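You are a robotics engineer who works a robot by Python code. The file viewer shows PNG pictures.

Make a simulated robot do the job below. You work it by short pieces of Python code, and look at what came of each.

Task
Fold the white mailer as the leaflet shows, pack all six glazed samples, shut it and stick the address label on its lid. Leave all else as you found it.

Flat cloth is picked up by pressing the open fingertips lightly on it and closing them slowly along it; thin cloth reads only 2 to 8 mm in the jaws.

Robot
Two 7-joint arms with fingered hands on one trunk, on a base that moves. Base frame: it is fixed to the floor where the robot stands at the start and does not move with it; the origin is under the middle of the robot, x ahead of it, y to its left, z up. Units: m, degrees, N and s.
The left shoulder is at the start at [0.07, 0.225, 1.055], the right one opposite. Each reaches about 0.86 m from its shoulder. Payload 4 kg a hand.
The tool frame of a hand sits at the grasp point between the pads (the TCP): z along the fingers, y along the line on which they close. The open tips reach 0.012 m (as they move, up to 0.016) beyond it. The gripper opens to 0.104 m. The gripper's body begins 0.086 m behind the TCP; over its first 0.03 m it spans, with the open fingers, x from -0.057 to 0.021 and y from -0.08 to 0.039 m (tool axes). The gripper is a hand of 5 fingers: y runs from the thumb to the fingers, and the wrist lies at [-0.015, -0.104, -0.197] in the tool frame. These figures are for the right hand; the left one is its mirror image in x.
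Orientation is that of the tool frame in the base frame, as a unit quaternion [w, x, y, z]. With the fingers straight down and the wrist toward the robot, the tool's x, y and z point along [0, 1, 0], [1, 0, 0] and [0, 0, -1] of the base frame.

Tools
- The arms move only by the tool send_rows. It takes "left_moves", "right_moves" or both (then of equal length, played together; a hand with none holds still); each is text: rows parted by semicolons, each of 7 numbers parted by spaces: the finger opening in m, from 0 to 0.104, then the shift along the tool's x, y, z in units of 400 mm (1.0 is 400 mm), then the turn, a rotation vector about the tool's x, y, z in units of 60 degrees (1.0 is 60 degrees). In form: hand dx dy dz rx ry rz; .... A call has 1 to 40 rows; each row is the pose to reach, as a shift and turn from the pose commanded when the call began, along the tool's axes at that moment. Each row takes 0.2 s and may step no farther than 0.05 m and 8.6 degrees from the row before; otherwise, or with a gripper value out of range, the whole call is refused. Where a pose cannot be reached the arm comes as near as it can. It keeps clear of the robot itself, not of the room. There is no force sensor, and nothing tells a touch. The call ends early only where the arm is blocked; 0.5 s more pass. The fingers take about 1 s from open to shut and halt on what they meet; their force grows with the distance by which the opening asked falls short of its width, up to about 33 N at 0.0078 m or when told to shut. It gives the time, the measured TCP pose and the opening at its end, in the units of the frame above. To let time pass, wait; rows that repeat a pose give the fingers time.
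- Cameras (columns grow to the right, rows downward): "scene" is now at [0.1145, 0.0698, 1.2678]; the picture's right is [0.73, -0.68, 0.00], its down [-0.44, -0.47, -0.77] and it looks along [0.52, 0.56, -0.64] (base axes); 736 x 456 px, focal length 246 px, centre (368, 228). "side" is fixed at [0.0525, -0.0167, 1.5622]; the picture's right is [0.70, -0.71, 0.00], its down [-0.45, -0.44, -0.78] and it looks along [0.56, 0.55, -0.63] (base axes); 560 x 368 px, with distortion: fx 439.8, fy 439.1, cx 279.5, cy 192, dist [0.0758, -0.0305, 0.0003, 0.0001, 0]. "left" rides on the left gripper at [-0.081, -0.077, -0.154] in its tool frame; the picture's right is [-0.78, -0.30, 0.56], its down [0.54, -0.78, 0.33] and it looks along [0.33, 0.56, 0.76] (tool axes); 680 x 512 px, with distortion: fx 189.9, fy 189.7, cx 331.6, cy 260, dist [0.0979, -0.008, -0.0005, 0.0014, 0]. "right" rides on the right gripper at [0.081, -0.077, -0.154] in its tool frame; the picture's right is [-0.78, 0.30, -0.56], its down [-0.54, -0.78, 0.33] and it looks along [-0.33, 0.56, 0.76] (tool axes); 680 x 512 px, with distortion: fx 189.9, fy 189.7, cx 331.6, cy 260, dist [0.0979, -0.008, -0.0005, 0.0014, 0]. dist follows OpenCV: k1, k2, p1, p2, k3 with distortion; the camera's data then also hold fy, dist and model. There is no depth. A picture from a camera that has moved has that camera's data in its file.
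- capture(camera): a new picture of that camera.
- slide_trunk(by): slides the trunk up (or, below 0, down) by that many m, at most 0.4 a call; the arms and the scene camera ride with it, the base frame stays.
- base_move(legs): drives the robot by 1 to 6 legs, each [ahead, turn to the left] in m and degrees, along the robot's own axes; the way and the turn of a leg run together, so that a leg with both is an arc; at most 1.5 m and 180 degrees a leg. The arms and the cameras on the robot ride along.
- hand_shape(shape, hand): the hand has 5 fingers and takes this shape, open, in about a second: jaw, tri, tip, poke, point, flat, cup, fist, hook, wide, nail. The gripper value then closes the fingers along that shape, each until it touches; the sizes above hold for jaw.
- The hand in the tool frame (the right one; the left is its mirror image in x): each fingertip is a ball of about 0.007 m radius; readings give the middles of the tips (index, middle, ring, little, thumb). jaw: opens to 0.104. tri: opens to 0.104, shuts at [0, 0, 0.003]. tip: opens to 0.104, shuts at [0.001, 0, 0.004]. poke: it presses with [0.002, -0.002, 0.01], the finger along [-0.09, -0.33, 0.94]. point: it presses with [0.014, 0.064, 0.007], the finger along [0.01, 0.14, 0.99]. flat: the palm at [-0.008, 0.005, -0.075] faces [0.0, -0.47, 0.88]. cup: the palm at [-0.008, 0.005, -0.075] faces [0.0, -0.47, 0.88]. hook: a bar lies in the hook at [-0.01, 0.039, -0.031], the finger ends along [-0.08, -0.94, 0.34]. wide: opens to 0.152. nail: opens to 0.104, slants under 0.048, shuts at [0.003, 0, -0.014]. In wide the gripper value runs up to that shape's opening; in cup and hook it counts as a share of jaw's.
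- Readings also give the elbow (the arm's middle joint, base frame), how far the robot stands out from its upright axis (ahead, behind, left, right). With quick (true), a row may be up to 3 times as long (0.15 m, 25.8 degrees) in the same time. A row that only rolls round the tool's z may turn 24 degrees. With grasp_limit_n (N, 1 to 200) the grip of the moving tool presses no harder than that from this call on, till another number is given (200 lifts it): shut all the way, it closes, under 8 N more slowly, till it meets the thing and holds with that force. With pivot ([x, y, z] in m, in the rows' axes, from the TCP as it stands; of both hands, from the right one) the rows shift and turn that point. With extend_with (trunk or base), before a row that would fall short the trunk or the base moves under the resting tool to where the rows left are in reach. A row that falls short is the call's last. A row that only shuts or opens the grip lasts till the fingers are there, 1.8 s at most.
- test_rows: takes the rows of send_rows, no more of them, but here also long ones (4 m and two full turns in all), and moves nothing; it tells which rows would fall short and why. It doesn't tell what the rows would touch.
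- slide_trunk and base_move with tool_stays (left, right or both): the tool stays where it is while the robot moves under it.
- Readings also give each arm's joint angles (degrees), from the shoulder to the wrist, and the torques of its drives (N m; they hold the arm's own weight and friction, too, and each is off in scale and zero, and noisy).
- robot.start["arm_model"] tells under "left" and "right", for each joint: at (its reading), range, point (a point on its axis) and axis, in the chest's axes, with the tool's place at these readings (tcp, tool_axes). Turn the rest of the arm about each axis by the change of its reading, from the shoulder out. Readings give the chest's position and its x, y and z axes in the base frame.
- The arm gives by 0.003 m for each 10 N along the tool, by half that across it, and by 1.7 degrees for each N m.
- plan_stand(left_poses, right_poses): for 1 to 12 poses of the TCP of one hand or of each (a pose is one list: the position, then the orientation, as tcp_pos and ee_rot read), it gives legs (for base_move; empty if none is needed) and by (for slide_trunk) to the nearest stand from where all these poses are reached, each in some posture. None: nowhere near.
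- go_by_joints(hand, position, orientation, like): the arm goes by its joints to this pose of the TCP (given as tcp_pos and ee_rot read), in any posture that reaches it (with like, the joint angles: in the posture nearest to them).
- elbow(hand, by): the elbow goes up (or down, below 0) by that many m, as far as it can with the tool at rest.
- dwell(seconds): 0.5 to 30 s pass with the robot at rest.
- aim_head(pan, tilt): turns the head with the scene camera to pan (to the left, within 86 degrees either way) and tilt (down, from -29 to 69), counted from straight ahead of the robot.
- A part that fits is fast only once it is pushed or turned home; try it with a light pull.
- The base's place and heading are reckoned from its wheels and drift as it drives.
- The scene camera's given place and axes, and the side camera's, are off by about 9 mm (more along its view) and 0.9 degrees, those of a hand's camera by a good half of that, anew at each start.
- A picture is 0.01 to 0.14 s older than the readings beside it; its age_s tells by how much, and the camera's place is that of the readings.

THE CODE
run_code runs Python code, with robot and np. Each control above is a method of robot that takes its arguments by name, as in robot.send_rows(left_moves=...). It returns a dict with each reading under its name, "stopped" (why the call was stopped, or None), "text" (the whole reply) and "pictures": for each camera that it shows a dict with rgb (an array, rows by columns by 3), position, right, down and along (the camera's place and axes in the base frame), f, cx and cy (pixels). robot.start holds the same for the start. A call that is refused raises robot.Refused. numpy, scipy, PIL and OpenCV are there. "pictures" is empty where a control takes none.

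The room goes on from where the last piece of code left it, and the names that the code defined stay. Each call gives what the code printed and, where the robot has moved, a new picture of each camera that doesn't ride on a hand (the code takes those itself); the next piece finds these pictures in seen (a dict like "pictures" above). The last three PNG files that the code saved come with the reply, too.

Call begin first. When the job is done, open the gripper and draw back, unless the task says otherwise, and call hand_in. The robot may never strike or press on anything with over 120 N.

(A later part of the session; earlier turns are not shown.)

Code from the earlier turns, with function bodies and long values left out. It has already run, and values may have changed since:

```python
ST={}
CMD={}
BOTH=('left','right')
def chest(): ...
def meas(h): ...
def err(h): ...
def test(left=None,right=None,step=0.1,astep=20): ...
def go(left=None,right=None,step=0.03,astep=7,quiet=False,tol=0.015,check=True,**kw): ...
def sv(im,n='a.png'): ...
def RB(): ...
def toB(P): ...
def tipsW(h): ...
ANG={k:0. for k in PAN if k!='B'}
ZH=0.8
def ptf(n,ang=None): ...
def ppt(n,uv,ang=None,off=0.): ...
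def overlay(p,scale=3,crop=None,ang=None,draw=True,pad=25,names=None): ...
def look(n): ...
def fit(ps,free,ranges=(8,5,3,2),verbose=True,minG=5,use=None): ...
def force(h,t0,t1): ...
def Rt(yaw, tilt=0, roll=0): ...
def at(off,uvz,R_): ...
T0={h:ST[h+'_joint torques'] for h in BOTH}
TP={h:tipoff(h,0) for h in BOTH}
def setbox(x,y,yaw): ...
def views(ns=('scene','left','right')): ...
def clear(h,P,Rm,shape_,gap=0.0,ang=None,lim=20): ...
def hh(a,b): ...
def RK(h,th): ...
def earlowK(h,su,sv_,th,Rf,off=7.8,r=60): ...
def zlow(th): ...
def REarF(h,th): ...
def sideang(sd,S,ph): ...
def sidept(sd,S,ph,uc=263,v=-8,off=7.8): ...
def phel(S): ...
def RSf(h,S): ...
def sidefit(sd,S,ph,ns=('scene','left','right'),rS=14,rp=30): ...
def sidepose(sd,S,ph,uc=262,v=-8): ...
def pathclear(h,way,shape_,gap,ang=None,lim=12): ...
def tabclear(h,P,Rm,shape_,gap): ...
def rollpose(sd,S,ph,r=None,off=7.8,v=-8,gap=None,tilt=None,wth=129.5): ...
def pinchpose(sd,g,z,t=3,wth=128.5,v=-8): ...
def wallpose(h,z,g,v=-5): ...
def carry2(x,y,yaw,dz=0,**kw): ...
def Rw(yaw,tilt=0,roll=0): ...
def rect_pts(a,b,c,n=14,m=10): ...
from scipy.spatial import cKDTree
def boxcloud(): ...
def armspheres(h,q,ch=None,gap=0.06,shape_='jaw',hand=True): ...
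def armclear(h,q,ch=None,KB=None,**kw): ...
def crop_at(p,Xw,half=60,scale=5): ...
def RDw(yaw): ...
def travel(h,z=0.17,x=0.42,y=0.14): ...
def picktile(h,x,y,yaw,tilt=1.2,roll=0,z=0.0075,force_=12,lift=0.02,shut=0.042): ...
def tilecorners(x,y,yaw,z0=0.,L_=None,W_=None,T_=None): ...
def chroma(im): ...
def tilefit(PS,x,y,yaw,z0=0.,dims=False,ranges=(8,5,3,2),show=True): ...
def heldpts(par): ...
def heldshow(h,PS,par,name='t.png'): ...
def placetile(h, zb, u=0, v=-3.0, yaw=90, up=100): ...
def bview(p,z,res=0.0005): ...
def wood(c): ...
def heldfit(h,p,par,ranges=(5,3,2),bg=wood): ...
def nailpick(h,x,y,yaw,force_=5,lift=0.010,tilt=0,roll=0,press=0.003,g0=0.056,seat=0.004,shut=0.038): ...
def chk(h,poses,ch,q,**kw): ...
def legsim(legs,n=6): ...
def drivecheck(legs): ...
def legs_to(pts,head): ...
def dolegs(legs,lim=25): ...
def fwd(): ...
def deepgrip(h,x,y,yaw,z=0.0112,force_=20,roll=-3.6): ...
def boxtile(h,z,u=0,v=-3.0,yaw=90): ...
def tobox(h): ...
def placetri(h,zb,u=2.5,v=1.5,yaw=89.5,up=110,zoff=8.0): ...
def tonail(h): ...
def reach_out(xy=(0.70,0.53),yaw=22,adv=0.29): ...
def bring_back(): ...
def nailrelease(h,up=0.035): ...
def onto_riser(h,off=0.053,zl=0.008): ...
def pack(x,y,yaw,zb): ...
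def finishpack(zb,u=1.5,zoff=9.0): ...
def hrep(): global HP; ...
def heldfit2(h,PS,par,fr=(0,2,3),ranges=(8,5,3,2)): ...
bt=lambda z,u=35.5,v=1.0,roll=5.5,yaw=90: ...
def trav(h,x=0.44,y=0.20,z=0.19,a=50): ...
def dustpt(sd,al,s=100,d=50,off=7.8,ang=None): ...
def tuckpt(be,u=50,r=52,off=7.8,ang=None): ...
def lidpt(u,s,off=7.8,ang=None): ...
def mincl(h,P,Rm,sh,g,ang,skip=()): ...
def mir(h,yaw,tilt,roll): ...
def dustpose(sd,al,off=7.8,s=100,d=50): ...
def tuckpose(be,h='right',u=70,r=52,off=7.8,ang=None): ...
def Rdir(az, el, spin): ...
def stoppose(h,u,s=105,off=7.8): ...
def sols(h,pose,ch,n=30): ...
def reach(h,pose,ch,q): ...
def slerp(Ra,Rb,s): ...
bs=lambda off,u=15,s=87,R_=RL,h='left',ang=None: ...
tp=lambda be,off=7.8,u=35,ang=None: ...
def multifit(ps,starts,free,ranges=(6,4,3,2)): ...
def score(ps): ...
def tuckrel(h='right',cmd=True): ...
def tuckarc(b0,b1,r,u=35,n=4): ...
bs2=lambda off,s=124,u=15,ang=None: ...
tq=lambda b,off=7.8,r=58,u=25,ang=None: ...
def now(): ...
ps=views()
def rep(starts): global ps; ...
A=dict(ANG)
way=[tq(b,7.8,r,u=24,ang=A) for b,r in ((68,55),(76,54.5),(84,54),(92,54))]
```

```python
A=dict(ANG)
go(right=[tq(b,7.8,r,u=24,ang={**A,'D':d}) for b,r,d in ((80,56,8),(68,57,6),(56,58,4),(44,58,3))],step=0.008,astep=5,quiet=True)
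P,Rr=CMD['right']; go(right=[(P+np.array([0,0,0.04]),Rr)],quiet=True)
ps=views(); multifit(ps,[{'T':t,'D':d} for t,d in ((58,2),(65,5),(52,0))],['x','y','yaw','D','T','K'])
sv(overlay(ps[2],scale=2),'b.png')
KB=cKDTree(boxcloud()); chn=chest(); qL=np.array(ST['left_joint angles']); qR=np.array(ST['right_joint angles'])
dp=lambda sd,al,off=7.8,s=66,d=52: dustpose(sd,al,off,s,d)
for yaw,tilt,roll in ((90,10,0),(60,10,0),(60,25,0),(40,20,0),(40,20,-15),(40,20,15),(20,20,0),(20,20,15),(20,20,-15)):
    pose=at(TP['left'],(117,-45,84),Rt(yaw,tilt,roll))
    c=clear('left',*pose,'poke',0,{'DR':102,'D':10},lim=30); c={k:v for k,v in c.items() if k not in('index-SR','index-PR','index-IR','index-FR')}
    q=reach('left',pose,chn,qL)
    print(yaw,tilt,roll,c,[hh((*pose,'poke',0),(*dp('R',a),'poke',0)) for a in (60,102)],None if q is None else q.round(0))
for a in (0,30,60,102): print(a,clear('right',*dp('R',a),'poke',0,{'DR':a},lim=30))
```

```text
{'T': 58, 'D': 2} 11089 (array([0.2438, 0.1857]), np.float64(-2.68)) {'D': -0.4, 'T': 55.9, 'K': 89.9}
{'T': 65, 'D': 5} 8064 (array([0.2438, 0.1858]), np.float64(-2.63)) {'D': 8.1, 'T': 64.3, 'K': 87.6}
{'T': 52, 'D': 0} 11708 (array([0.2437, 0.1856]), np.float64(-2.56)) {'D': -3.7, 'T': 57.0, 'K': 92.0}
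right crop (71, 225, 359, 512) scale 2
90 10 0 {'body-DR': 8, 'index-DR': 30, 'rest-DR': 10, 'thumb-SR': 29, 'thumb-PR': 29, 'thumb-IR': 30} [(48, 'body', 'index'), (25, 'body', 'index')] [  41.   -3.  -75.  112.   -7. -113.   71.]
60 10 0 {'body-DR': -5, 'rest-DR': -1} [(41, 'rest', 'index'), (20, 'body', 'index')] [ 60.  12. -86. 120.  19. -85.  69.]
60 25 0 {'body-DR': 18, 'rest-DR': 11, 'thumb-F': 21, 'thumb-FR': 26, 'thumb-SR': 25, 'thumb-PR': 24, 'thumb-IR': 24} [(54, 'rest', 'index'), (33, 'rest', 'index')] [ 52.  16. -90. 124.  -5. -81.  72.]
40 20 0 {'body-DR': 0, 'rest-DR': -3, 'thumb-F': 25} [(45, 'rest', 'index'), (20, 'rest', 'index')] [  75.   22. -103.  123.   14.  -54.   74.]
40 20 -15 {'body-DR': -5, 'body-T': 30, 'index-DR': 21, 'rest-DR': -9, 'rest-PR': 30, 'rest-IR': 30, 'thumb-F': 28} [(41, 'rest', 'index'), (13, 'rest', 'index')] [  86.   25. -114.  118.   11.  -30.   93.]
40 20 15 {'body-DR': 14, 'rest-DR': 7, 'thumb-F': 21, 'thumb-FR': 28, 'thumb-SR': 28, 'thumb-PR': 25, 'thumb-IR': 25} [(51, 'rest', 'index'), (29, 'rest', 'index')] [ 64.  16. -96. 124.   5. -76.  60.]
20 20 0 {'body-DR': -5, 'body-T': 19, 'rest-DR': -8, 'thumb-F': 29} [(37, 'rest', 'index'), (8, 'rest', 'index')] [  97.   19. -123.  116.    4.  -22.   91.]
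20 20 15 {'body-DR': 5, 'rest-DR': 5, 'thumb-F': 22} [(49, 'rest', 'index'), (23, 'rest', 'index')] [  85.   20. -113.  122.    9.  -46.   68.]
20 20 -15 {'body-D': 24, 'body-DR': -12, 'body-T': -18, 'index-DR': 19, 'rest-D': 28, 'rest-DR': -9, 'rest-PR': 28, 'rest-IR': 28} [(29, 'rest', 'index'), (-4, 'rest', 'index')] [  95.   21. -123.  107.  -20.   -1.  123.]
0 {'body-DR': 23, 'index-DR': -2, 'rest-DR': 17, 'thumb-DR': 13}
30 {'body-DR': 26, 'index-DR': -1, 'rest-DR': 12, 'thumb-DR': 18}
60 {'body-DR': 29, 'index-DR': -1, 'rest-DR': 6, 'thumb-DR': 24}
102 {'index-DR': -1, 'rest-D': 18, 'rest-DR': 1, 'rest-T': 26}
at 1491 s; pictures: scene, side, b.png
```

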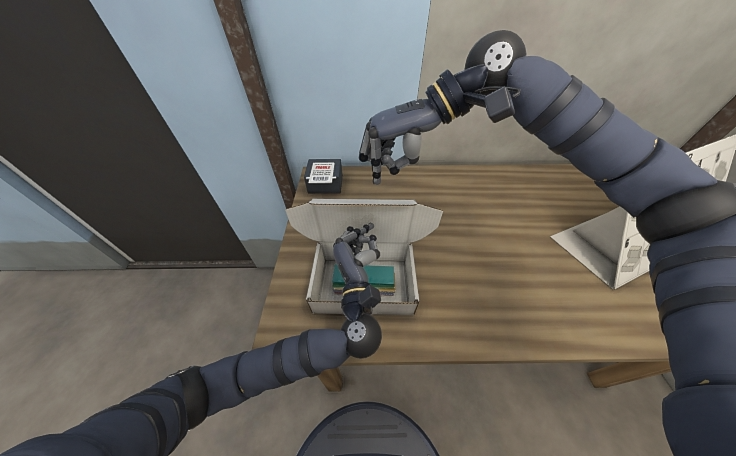

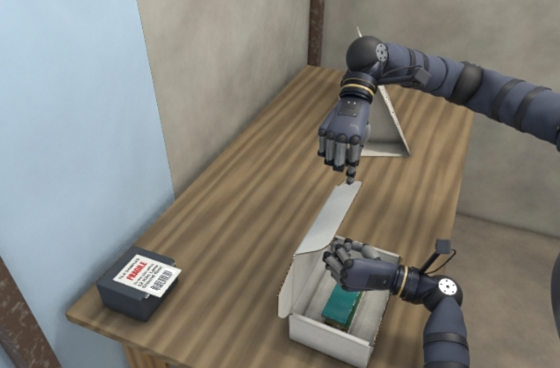

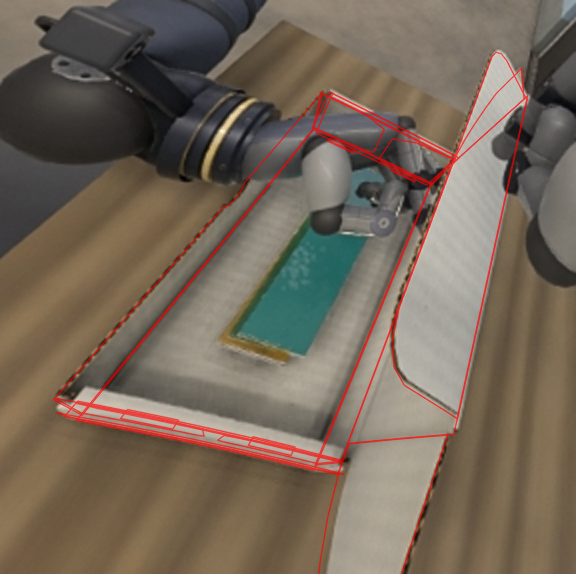

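```python
ANG['K']=89.5; fit(ps,['x','y','yaw','D','T'],ranges=(3,2))
KB=cKDTree(boxcloud())
RH=Rt(60,25,0)
hp=lambda z,v=-52,h='left': at(TP[h],(117.3 if h=='left' else -117.3,v,z),RH if h=='left' else Rt(120,25,0))
R0=CMD['left'][1]
wayL=[at(TP['left'],(30,0,165),R0),at(TP['left'],(70,-25,160),slerp(R0,RH,0.5)),hp(135),hp(95)]
print(pathclear('left',wayL,'poke',0,lim=30))
Q=chk('left',[tuple(CMD['left'])]+wayL,chn,qL,shape_='poke',gap=0); test(left=wayL)
p0=dp('R',0,28); R0=CMD['right'][1]
wayR=[at(TP['right'],(200,90,310),slerp(R0,p0[1],0.5)),at(TP['right'],(215,125,210),p0[1]),p0]
print(pathclear('right',wayR,'poke',0,lim=30))
arc=[dp('R',a) for a in (0,30,60,102)]
Q=chk('right',[tuple(CMD['right'])]+wayR+arc,chn,qR,shape_='poke',gap=0); test(right=wayR+arc)
```

```text
fit n 1151 med 0.31 (array([0.2437, 0.1853]), np.float64(-2.42)) {'D': -2.7, 'T': 55.6}
{'body-F': 25, 'index-FR': 12, 'index-SR': 10, 'index-PR': 9, 'index-IR': 9, 'index-F': 29}
 reached 17 of 17
   [ 24.  17. -71. 112. -67. -80. 158.] {'stand': (303, 'index'), 'box': (20, 'index'), 'wall': (473, 'index'), 'table': 41} elbow [-0.06 -0.06  0.08]
   [ 19.  15. -76. 116. -73. -84. 156.] {'stand': (355, 'index'), 'box': (35, 'body'), 'wall': (527, 'index'), 'table': 75} elbow [-0.05 -0.09  0.07]
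   [ 32.  24. -80. 131. -43. -76. 108.] {'stand': (379, 'rest'), 'box': (81, 'rest'), 'wall': (551, 'rest'), 'table': 80} elbow [-0.1  -0.03  0.11]
   [ 53.  13. -83. 129.   0. -88.  67.] {'stand': (409, 'rest'), 'box': (50, 'index'), 'wall': (561, 'rest'), 'table': 125} elbow [-0.04  0.07  0.18]
   [ 50.  15. -87. 126.  -5. -83.  69.] {'stand': (399, 'rest'), 'box': (10, 'index'), 'wall': (561, 'rest'), 'table': 110} elbow [-0.05  0.05  0.16]
every row is in reach
left fingertips at the last pose, as now bent (base frame): [[0.684, 0.239, 0.875], [0.669, 0.218, 0.92], [0.652, 0.214, 0.926], [0.639, 0.211, 0.931], [0.684, 0.218, 0.915]]
{'index-DR': 19, 'thumb-DR': 28}
 reached 29 of 29
   [ 85.  36. -65.  94. 119. -70. -30.] {'stand': (235, 'upper'), 'box': (36, 'index'), 'wall': (429, 'body'), 'table': 303} elbow [0.65 0.07 0.36]
   [ 78.  47. -56.  70. 136. -90. -58.] {'stand': (169, 'fore'), 'box': (108, 'index'), 'wall': (363, 'body'), 'table': 278} elbow [0.7  0.03 0.33]
   [ 69.  37. -55.  45. 141. -99. -77.] {'stand': (104, 'fore'), 'box': (50, 'index'), 'wall': (315, 'body'), 'table': 229} elbow [0.66 0.05 0.28]
   [ 60.  36. -56.  53. 140. -90. -81.] {'stand': (152, 'fore'), 'box': (19, 'index'), 'wall': (329, 'body'), 'table': 159} elbow [0.65 0.04 0.24]
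   [ 57.  40. -55.  61. 141. -86. -79.] {'stand': (151, 'fore'), 'box': (0, 'index'), 'wall': (349, 'body'), 'table': 160} elbow [0.67 0.02 0.24]
   [ 51.  48. -53.  78. 141. -74. -80.] {'stand': (154, 'fore'), 'box': (-3, 'rest'), 'wall': (399, 'body'), 'table': 166} elbow [ 0.7  -0.02  0.23]
   [ 45.  54. -51.  91. 140. -62. -81.] {'stand': (176, 'fore'), 'box': (-6, 'rest'), 'wall': (440, 'body'), 'table': 170} elbow [ 0.72 -0.05  0.23]
   [ 41.  56. -51. 103. 135. -46. -81.] {'stand': (215, 'fore'), 'box': (11, 'rest'), 'wall': (466, 'body'), 'table': 172} elbow [ 0.73 -0.07  0.23]
every row is in reach
right fingertips at the last pose, as now bent (base frame): [[0.647, 0.31, 0.927], [0.679, 0.327, 0.963], [0.683, 0.344, 0.969], [0.685, 0.358, 0.975], [0.679, 0.312, 0.958]]
at 1491 s; pictures: scene, side
```

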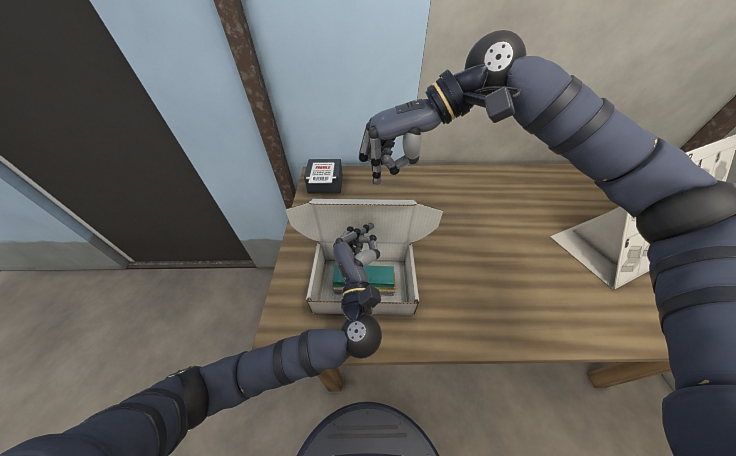

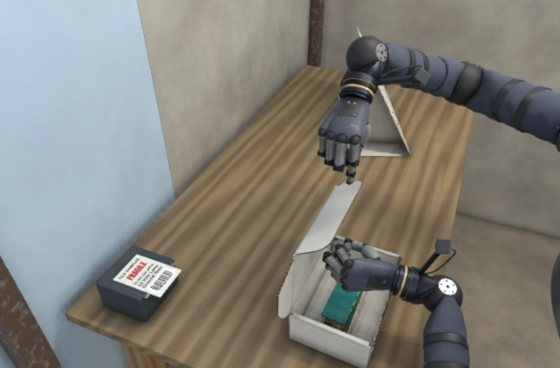

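```python
def dp(sd,al,off=7.8,s=66,d=52,ang=None):
    h='left' if sd=='L' else 'right'
    return at(TP[h],dustpt(sd,al,s,d,off,ang),mir(h,180,float(np.interp(al,[0,30,100],[42,45,54])),float(np.interp(al,[0,100],[15,-2]))))
for a in (0,30,60,102): print(a,clear('right',*dp('R',a),'poke',0,{'DR':a},lim=25))
p0=dp('R',0,28); wayR[-1]=p0
go(right=wayR[:1]); go(left=wayL[:3],step=0.02); go(right=wayR[1:],step=0.025); now()
ps=views(); fit(ps,['x','y','yaw','D','T','DR'],ranges=(4,3,2))
sv(np.hstack([ps[1]['rgb'],ps[2]['rgb']]),'a.png')
for h in BOTH: print(h,ST[h+'_fingertips'][0],toB(tipsW(h))[0].round(1))
```

```text
0 {'body-DR': 23, 'index-DR': -2, 'rest-DR': 16, 'thumb-DR': 13}
30 {'index-DR': -1, 'rest-DR': 14, 'thumb-DR': 21}
60 {'index-DR': -1, 'rest-DR': 13}
102 {'index-DR': -1, 'rest-D': 24, 'rest-DR': 12}
right err mm [ 0.8 -0.9  0.8] deg [-0.1 -0.   0.1] gap 0.0 q [76.3, 46.3, -53.2, 70.3, 134.6, -90.9, -57.1]
left err mm [ 0.7  1.3 -0.7] deg [ 0.2  0.3 -0. ] gap 0.0 q [54.7, 13.2, -84.1, 129.0, 0.7, -88.2, 67.6]
right err mm [ 0.6 -1.6 -0.2] deg [-0.1 -0.1  0.1] gap 0.0 q [58.6, 35.1, -53.1, 52.1, 139.8, -90.9, -81.6]
left {'stand': (409, 'rest'), 'box': (50, 'index'), 'wall': (561, 'rest'), 'table': 130} elbow [-0.04  0.07  0.18]
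right {'stand': (152, 'fore'), 'box': (17, 'index'), 'wall': (330, 'body'), 'table': 154} elbow [0.65 0.04 0.23]
fit n 1051 med 0.27 (array([0.2436, 0.1876]), np.float64(-2.82)) {'D': 1.2, 'T': 47.2, 'DR': -0.0}
left [-0.0022, -0.0012, 0.0024] [118.  -54.4 135.1]
right [0.0028, -0.0007, 0.0029] [162.7 105.  139.5]
at 1499 s; pictures: scene, side, a.png
```

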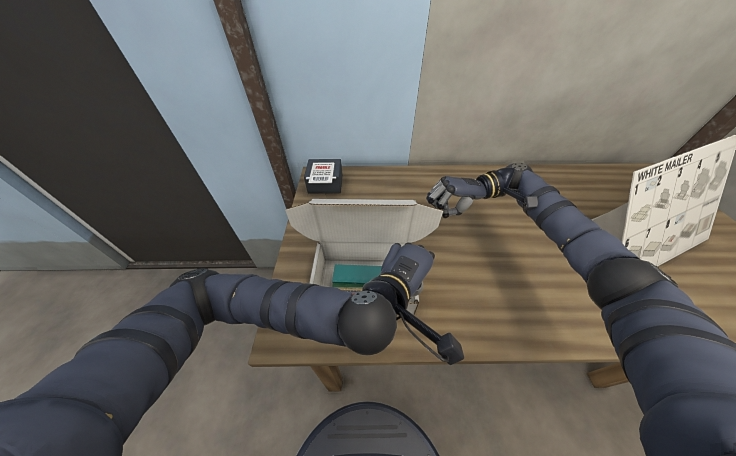

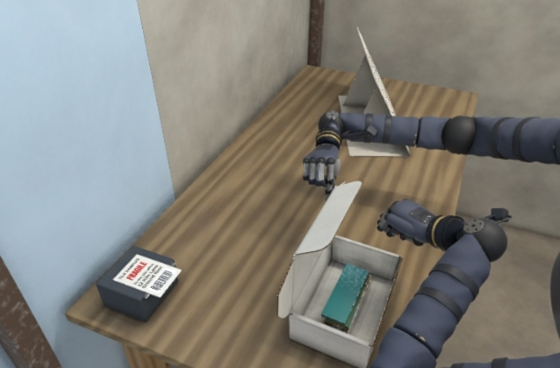

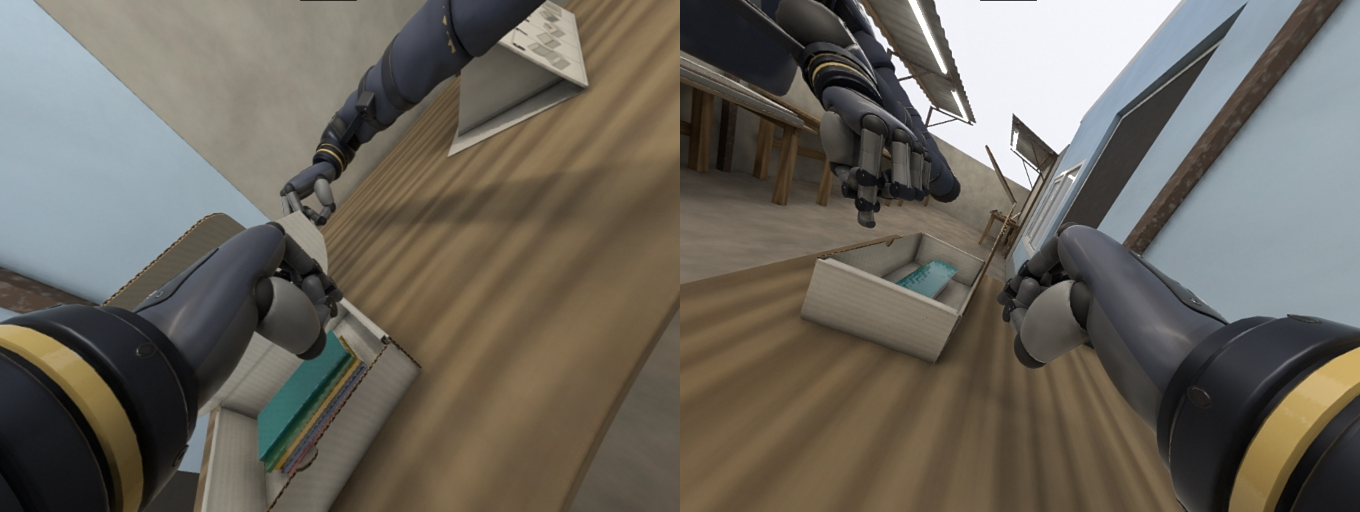

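```python
multifit(ps,[{'T':t,'D':d,'dv':dv} for t,d,dv in ((56,-2,-2),(47,1,0),(60,-3,-2))],['x','y','yaw','D','T','SR','F'])
print(ppt('PR',[(199.3,-52)]),ppt('PL',[(-199.3,-52)]))
sv(overlay(ps[2],scale=3),'a.png'); sv(overlay(ps[1],scale=2),'b.png')
```

```text
{'T': 56, 'D': -2, 'dv': -2} 9179 (array([0.2427, 0.1883]), np.float64(-2.98)) {'D': 1.5, 'T': 46.7, 'SR': 87.4, 'F': 80.8}
{'T': 47, 'D': 1, 'dv': 0} 9199 (array([0.2428, 0.1883]), np.float64(-3.0)) {'D': 1.5, 'T': 46.7, 'SR': 87.5, 'F': 80.9}
{'T': 60, 'D': -3, 'dv': -2} 9850 (array([0.2428, 0.1882]), np.float64(-2.95)) {'D': 1.4, 'T': 54.5, 'SR': 87.6, 'F': 80.9}
[[120.9077 -52.      76.8505]] [[-118.1012  -52.       76.8137]]
right crop (99, 120, 360, 388) scale 3
left crop (0, 183, 442, 512) scale 2
at 1499 s; pictures: a.png, b.png
```

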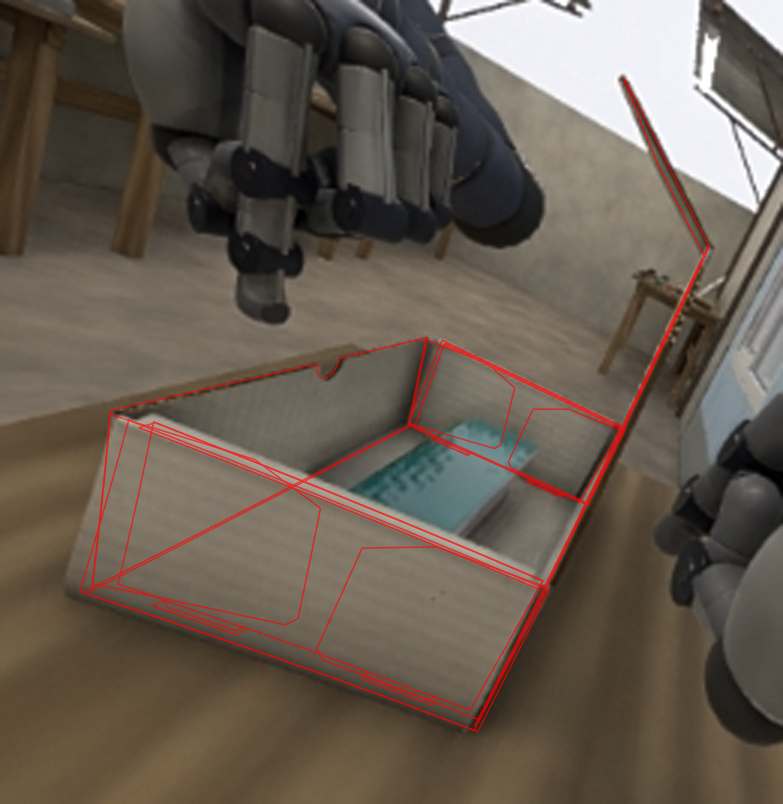

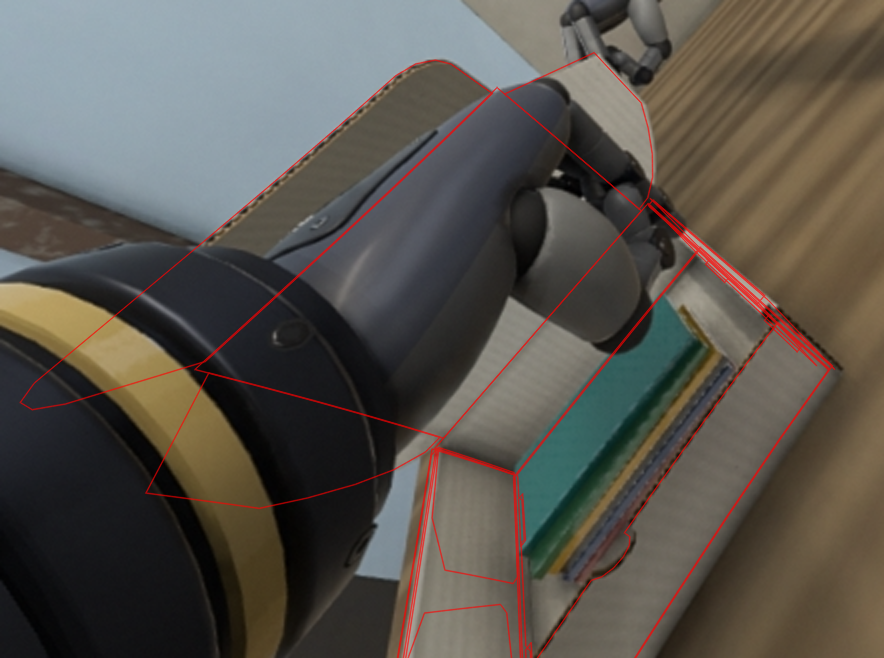

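```python
setbox(0.2434,0.1862,-2.65); ANG.update(F=84.,D=-1.,T=56.,SR=88.5,DR=0.)
for h in BOTH: TP[h]=np.array(ST[h+'_fingertips'][0])
hp=lambda z,v=-52,h='left',u=119.5: at(TP[h],(u if h=='left' else -u,v,z),RH if h=='left' else Rt(120,25,0))
go(left=[hp(92)],step=0.012,quiet=True)
for h in BOTH: T0[h]=ST[h+'_joint torques']
go(left=[hp(79.5)],step=0.003,quiet=True)
def frc():
    for h in BOTH: print(h,'F',force(h,T0[h],ST[h+'_joint torques']),'tip',toB(tipsW(h))[0].round(1),'err',(RB().T@err(h)[0]*1000).round(1))
frc()
sv(np.hstack([look('left')['rgb'],look('right')['rgb']]),'a.png')
```

```text
left F [-2.1 -0.3  5.4] tip [120.2 -51.5  81.3] err [-0.2  0.1  1.6]
right F [ 0.3 -1.6  0.7] tip [165.  105.8 139.2] err [ 1.8 -1.9 -0.5]
at 1502 s; pictures: scene, side, a.png
```

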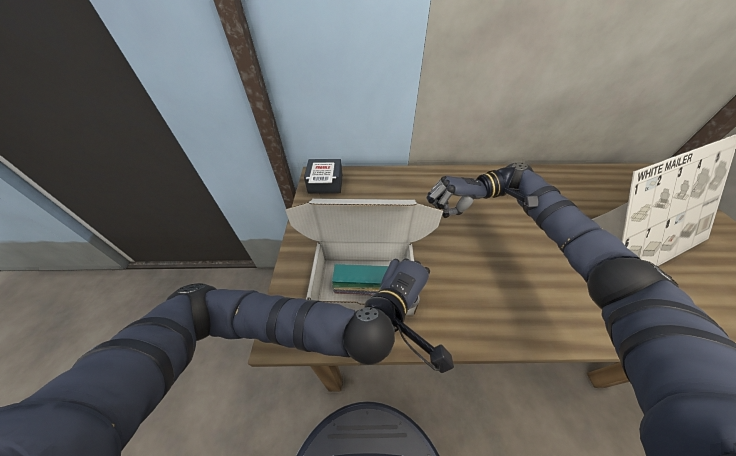

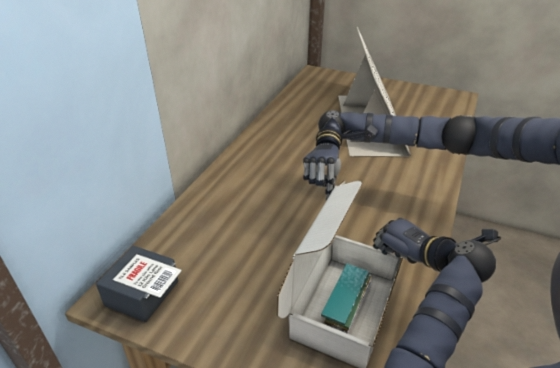

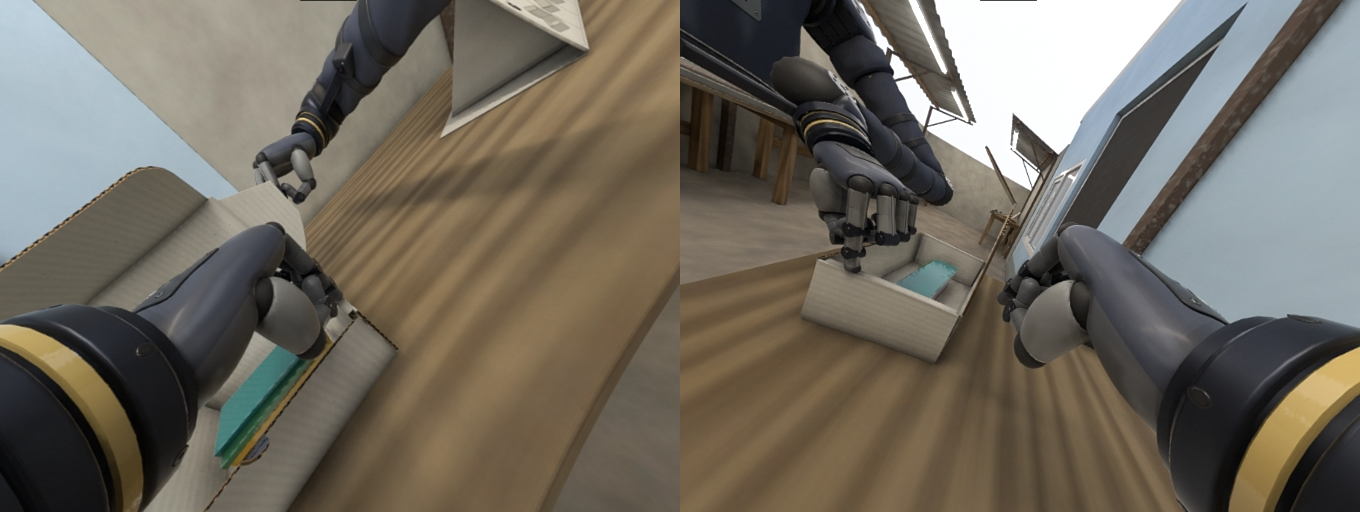

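```python
go(left=[hp(76.5)],step=0.003,quiet=True); frc()
A=dict(ANG)
way=[dp('R',0,9,d=54,ang=A)]+[dp('R',a,7.8,d=d,ang={**A,'D':D_}) for a,d,D_ in ((6,54,4),(14,53.5,8),(24,53,8),(35,52,7),(46,51.5,6))]
go(right=way,step=0.005,astep=4,quiet=True); frc()
ps=views(); multifit(ps,[{'DR':a,'D':d} for a,d in ((45,6),(35,12),(25,18))],['x','y','yaw','D','T','DR'])
sv(overlay(ps[2],scale=3),'a.png'); sv(overlay(ps[1],scale=2),'b.png')
```

```text
left F [-0.7  1.1  9.3] tip [121.8 -51.3  81.1] err [ 0.5 -1.3  4.5]
right F [ 2.5 -0.8  1.5] tip [164.1 106.6 140.3] err [ 0.9 -1.1  0.6]
left F [-2.   0.1 10. ] tip [122.3 -51.   81.1] err [ 0.9 -1.   4.5]
right F [-1.6  6.6  3.6] tip [152.   38.6 141.2] err [ 1.8 -1.   1.3]
{'DR': 45, 'D': 6} 5178 (array([0.2436, 0.1852]), np.float64(-3.18)) {'D': 6.1, 'T': 60.0, 'DR': 53.1}
{'DR': 35, 'D': 12} 6860 (array([0.2438, 0.1847]), np.float64(-3.28)) {'D': 17.2, 'T': 27.6, 'DR': 32.5}
{'DR': 25, 'D': 18} 7434 (array([0.2437, 0.1844]), np.float64(-2.95)) {'D': 17.3, 'T': 54.7, 'DR': 32.8}
right crop (118, 150, 377, 423) scale 3
left crop (0, 153, 422, 512) scale 2
at 1506 s; pictures: scene, side, a.png, b.png
```

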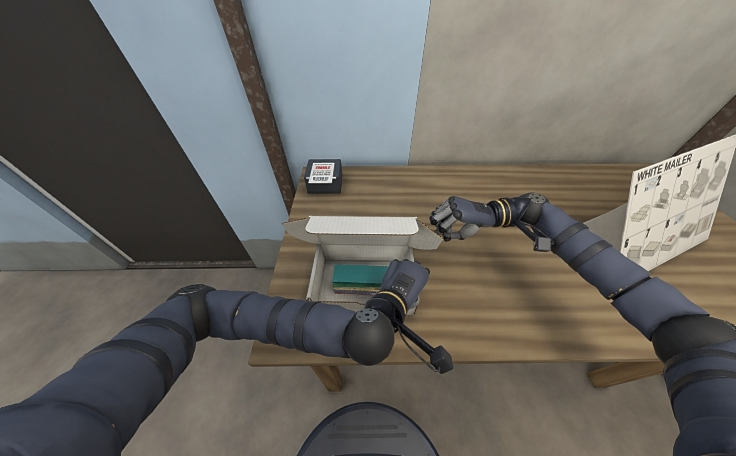

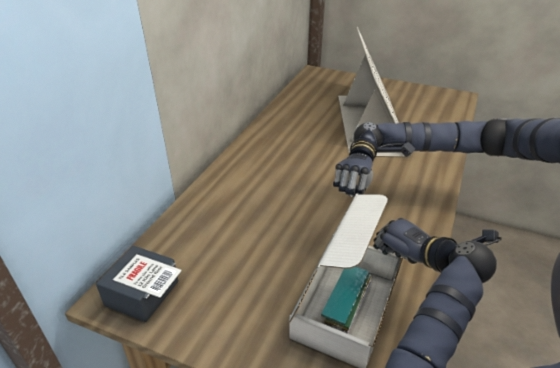

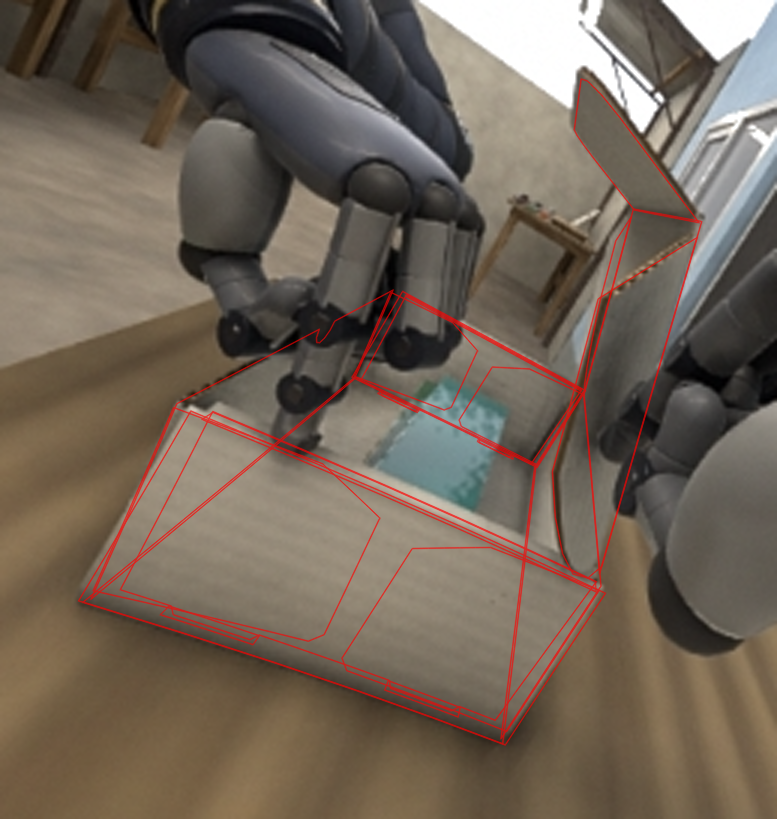

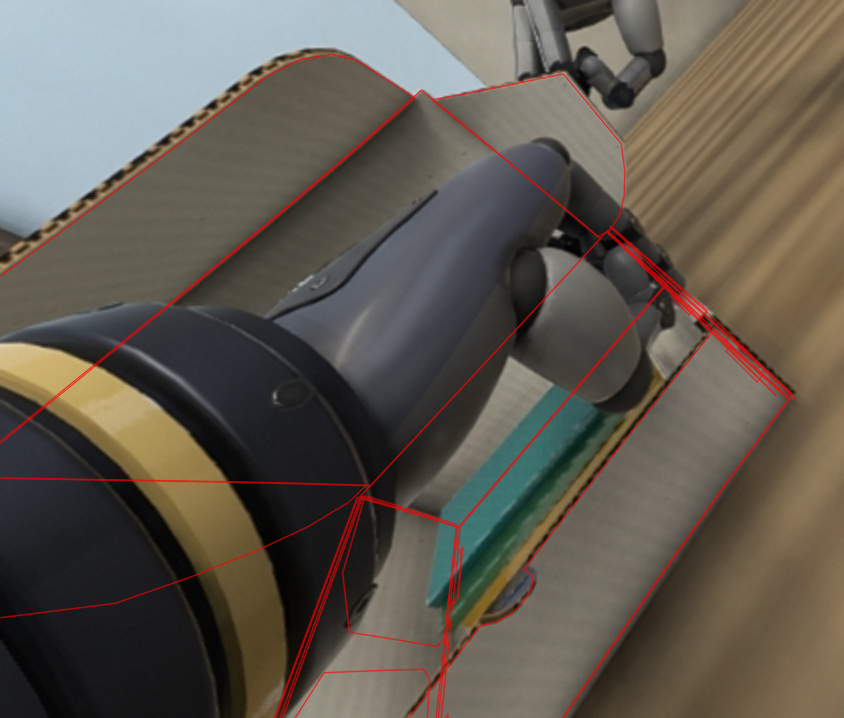

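```python
def dustrel(sd,cmd=True):
    h='left' if sd=='L' else 'right'; P,Rr=CMD[h] if cmd else meas(h); x=toB(P+Rr@TP[h]); R_,t=ptf('D'+sd); y=(x-t)@R_
    return np.round([y[1]-152,abs(y[0])-110,y[2]-ZH],1)
print(dustrel('R'),dustrel('R',False))
s0,d0,_=dustrel('R',False); A=dict(ANG)
way=[dp('R',a,7.5,s=s0,d=d0-dd,ang={**A,'D':D_}) for a,dd,D_ in ((42,1.5,15),(52,2.5,13),(62,3,11),(72,3,9))]
go(right=way,step=0.005,astep=4,quiet=True); frc()
ps=views(); multifit(ps,[{'DR':a,'D':d} for a,d in ((70,9),(62,14),(55,18))],['x','y','yaw','D','T','DR'])
print(dustrel('R'),dustrel('R',False))
sv(overlay(ps[2],scale=3),'a.png'); sv(overlay(ps[1],scale=2),'b.png')
```

```text
[70.2 42.7 -9. ] [71.7 44.5 -9.5]
left F [-0.8  0.7  9.5] tip [121.5 -47.9  81.6] err [ 1.  -1.1  4.6]
right F [-3.8  7.7  4.1] tip [127.9  27.8 143.8] err [ 0.8 -2.3  0.5]
{'DR': 70, 'D': 9} 6754 (array([0.2437, 0.1828]), np.float64(-2.48)) {'D': 10.9, 'T': 53.9, 'DR': 76.2}
{'DR': 62, 'D': 14} 6790 (array([0.2436, 0.1829]), np.float64(-2.55)) {'D': 10.9, 'T': 53.7, 'DR': 76.7}
{'DR': 55, 'D': 18} 5172 (array([0.2437, 0.1843]), np.float64(-3.22)) {'D': 21.8, 'T': 41.5, 'DR': 51.3}
[ 72.8  37.8 -11.8] [ 73.7  40.1 -12.1]
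right crop (87, 158, 403, 451) scale 3
left crop (0, 145, 423, 512) scale 2
at 1508 s; pictures: scene, side, a.png, b.png
```

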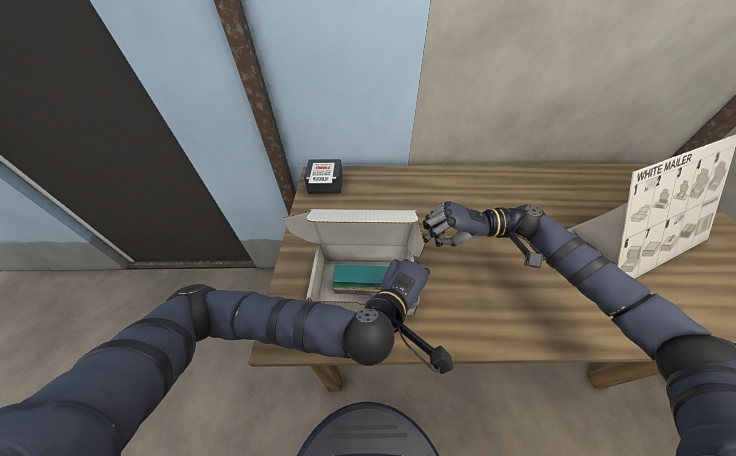

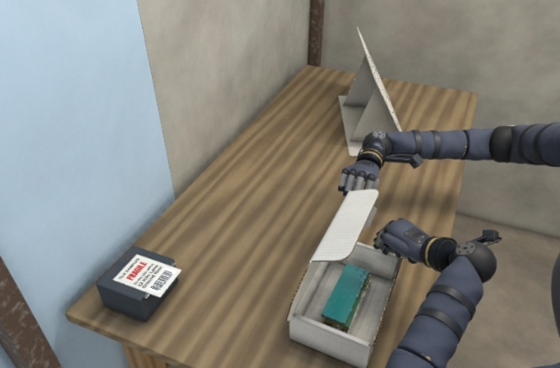

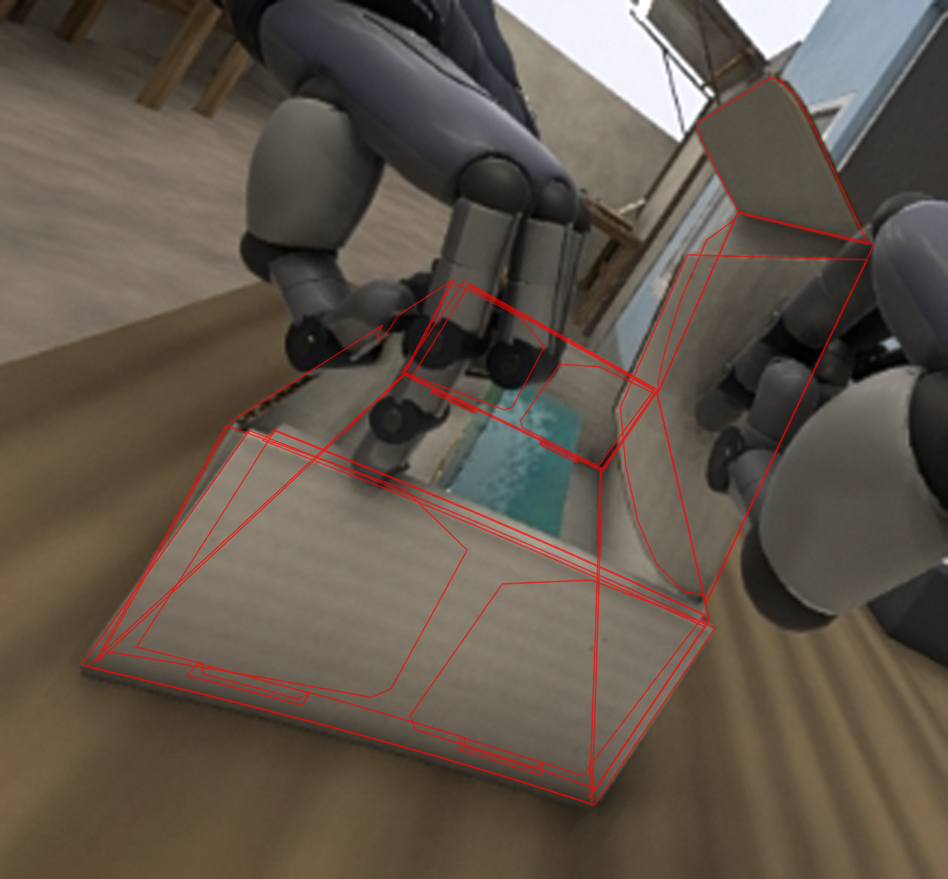

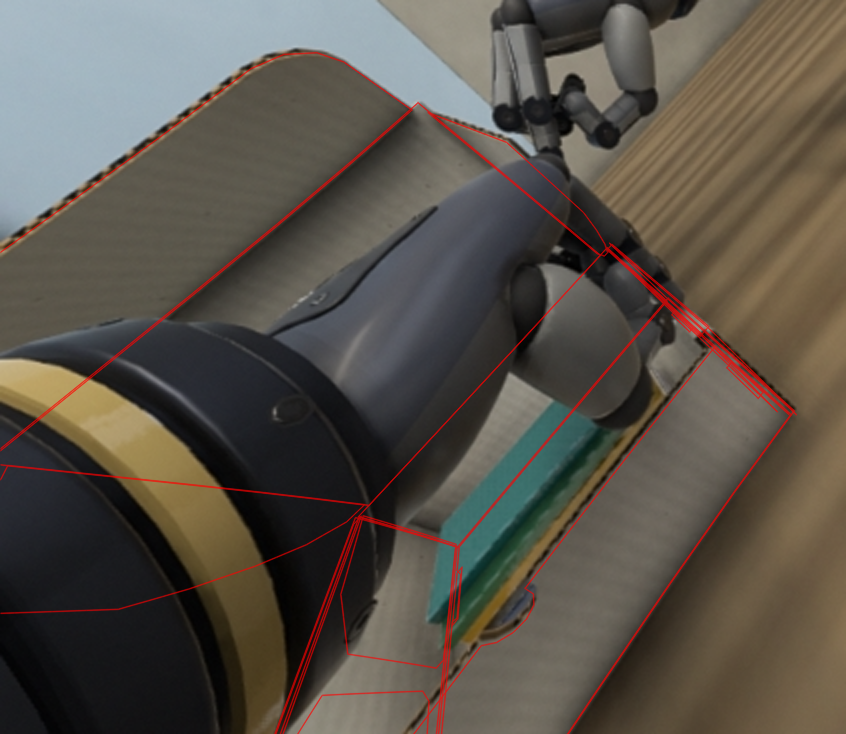

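```python
setbox(0.2436,0.1845,-2.6); A=dict(ANG)
print(dustrel('R'),dustrel('R',False))
way=[dp('R',a,7.5,s=72,d=41,ang={**A,'D':D_}) for a,D_ in ((82,8),(92,7),(103,6))]
go(right=way,step=0.004,astep=4,quiet=True); frc()
ps=views(); multifit(ps,[{'DR':a,'D':d} for a,d in ((100,6),(92,10))],['x','y','yaw','D','T','DR'])
print(dustrel('R'),dustrel('R',False))
sv(overlay(ps[2],scale=3),'a.png'); sv(overlay(ps[0],scale=4),'b.png')
```

```text
[ 73.1  39.3 -11.6] [ 74.   41.6 -11.9]
left F [ 1.4  6.1 12.4] tip [121.2 -48.6  82.4] err [0.8 1.8 5.2]
right F [-6.3 11.   4.3] tip [109.5  29.1 146.8] err [ 2.2 -0.2  1.7]
{'DR': 100, 'D': 6} 6705 (array([0.2428, 0.1826]), np.float64(-1.9)) {'D': 8.5, 'T': 54.3, 'DR': 102.6}
{'DR': 92, 'D': 10} 6679 (array([0.2426, 0.1817]), np.float64(-2.05)) {'D': 8.3, 'T': 54.3, 'DR': 92.3}
[73.7 37.2 -7.5] [75.4 36.7 -9.7]
right crop (26, 160, 414, 480) scale 3
scene crop (256, 182, 444, 339) scale 4
at 1510 s; pictures: scene, side, a.png, b.png
```

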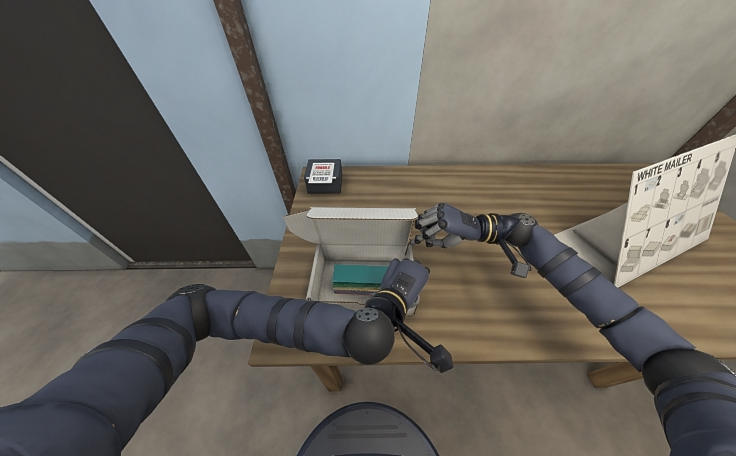

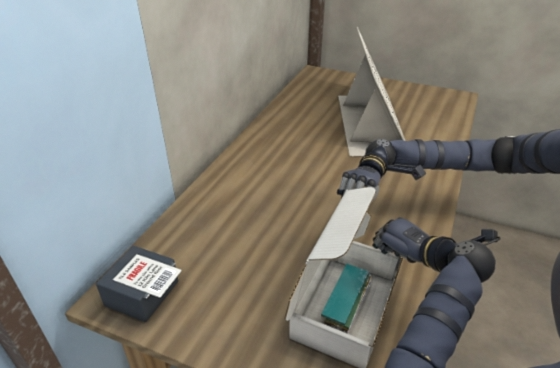

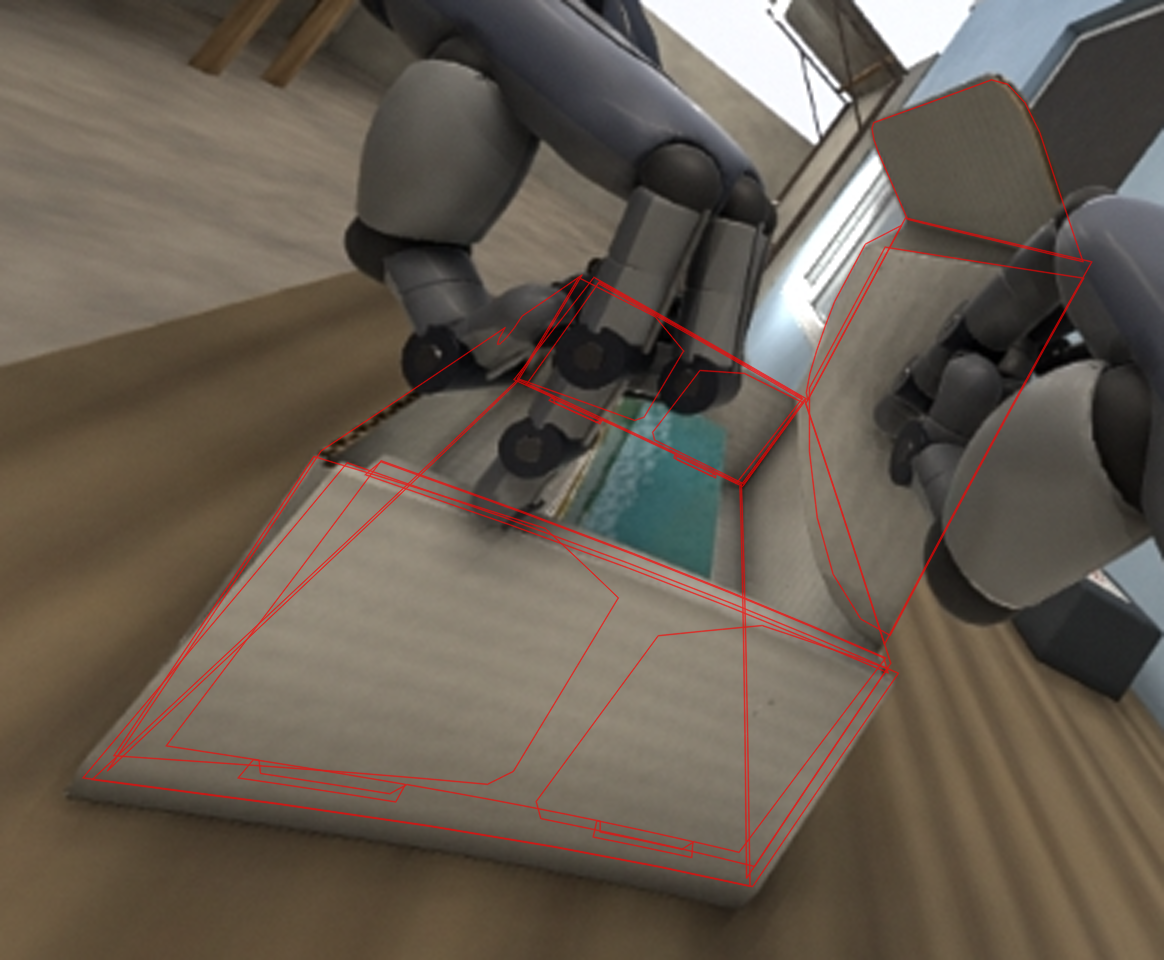

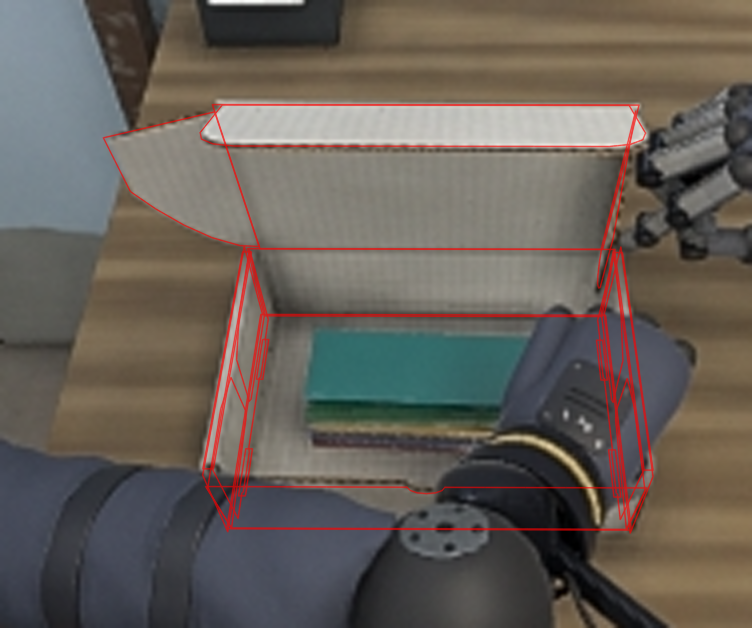

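```python
A=dict(ANG)
way=[dp('R',a,9,s=72,d=42,ang={**A,'D':D_}) for a,D_ in ((90,6),(75,5),(60,4))]
go(right=way,step=0.006,astep=5,quiet=True)
P,Rr=CMD['right']; go(right=[(P+RB()@np.array([0.07,0,0.03]),Rr)],step=0.015,quiet=True)
go(left=[hp(100),hp(150)],step=0.012,quiet=True)
ps=views(); multifit(ps,[{'DR':a,'D':d} for a,d in ((66,4),(72,0),(60,8))],['x','y','yaw','D','T','DR'])
sv(overlay(ps[2],scale=3),'a.png'); sv(overlay(ps[0],scale=4),'b.png')
```

```text
{'DR': 66, 'D': 4} 7725 (array([0.2411, 0.1828]), np.float64(-2.64)) {'D': 5.7, 'T': 53.8, 'DR': 67.0}
{'DR': 72, 'D': 0} 6984 (array([0.2409, 0.1828]), np.float64(-2.65)) {'D': 5.5, 'T': 41.8, 'DR': 67.2}
{'DR': 60, 'D': 8} 7739 (array([0.2411, 0.1829]), np.float64(-2.61)) {'D': 5.7, 'T': 53.7, 'DR': 66.8}
right crop (130, 183, 369, 407) scale 3
scene crop (256, 179, 453, 340) scale 4
at 1515 s; pictures: scene, side, a.png, b.png
```

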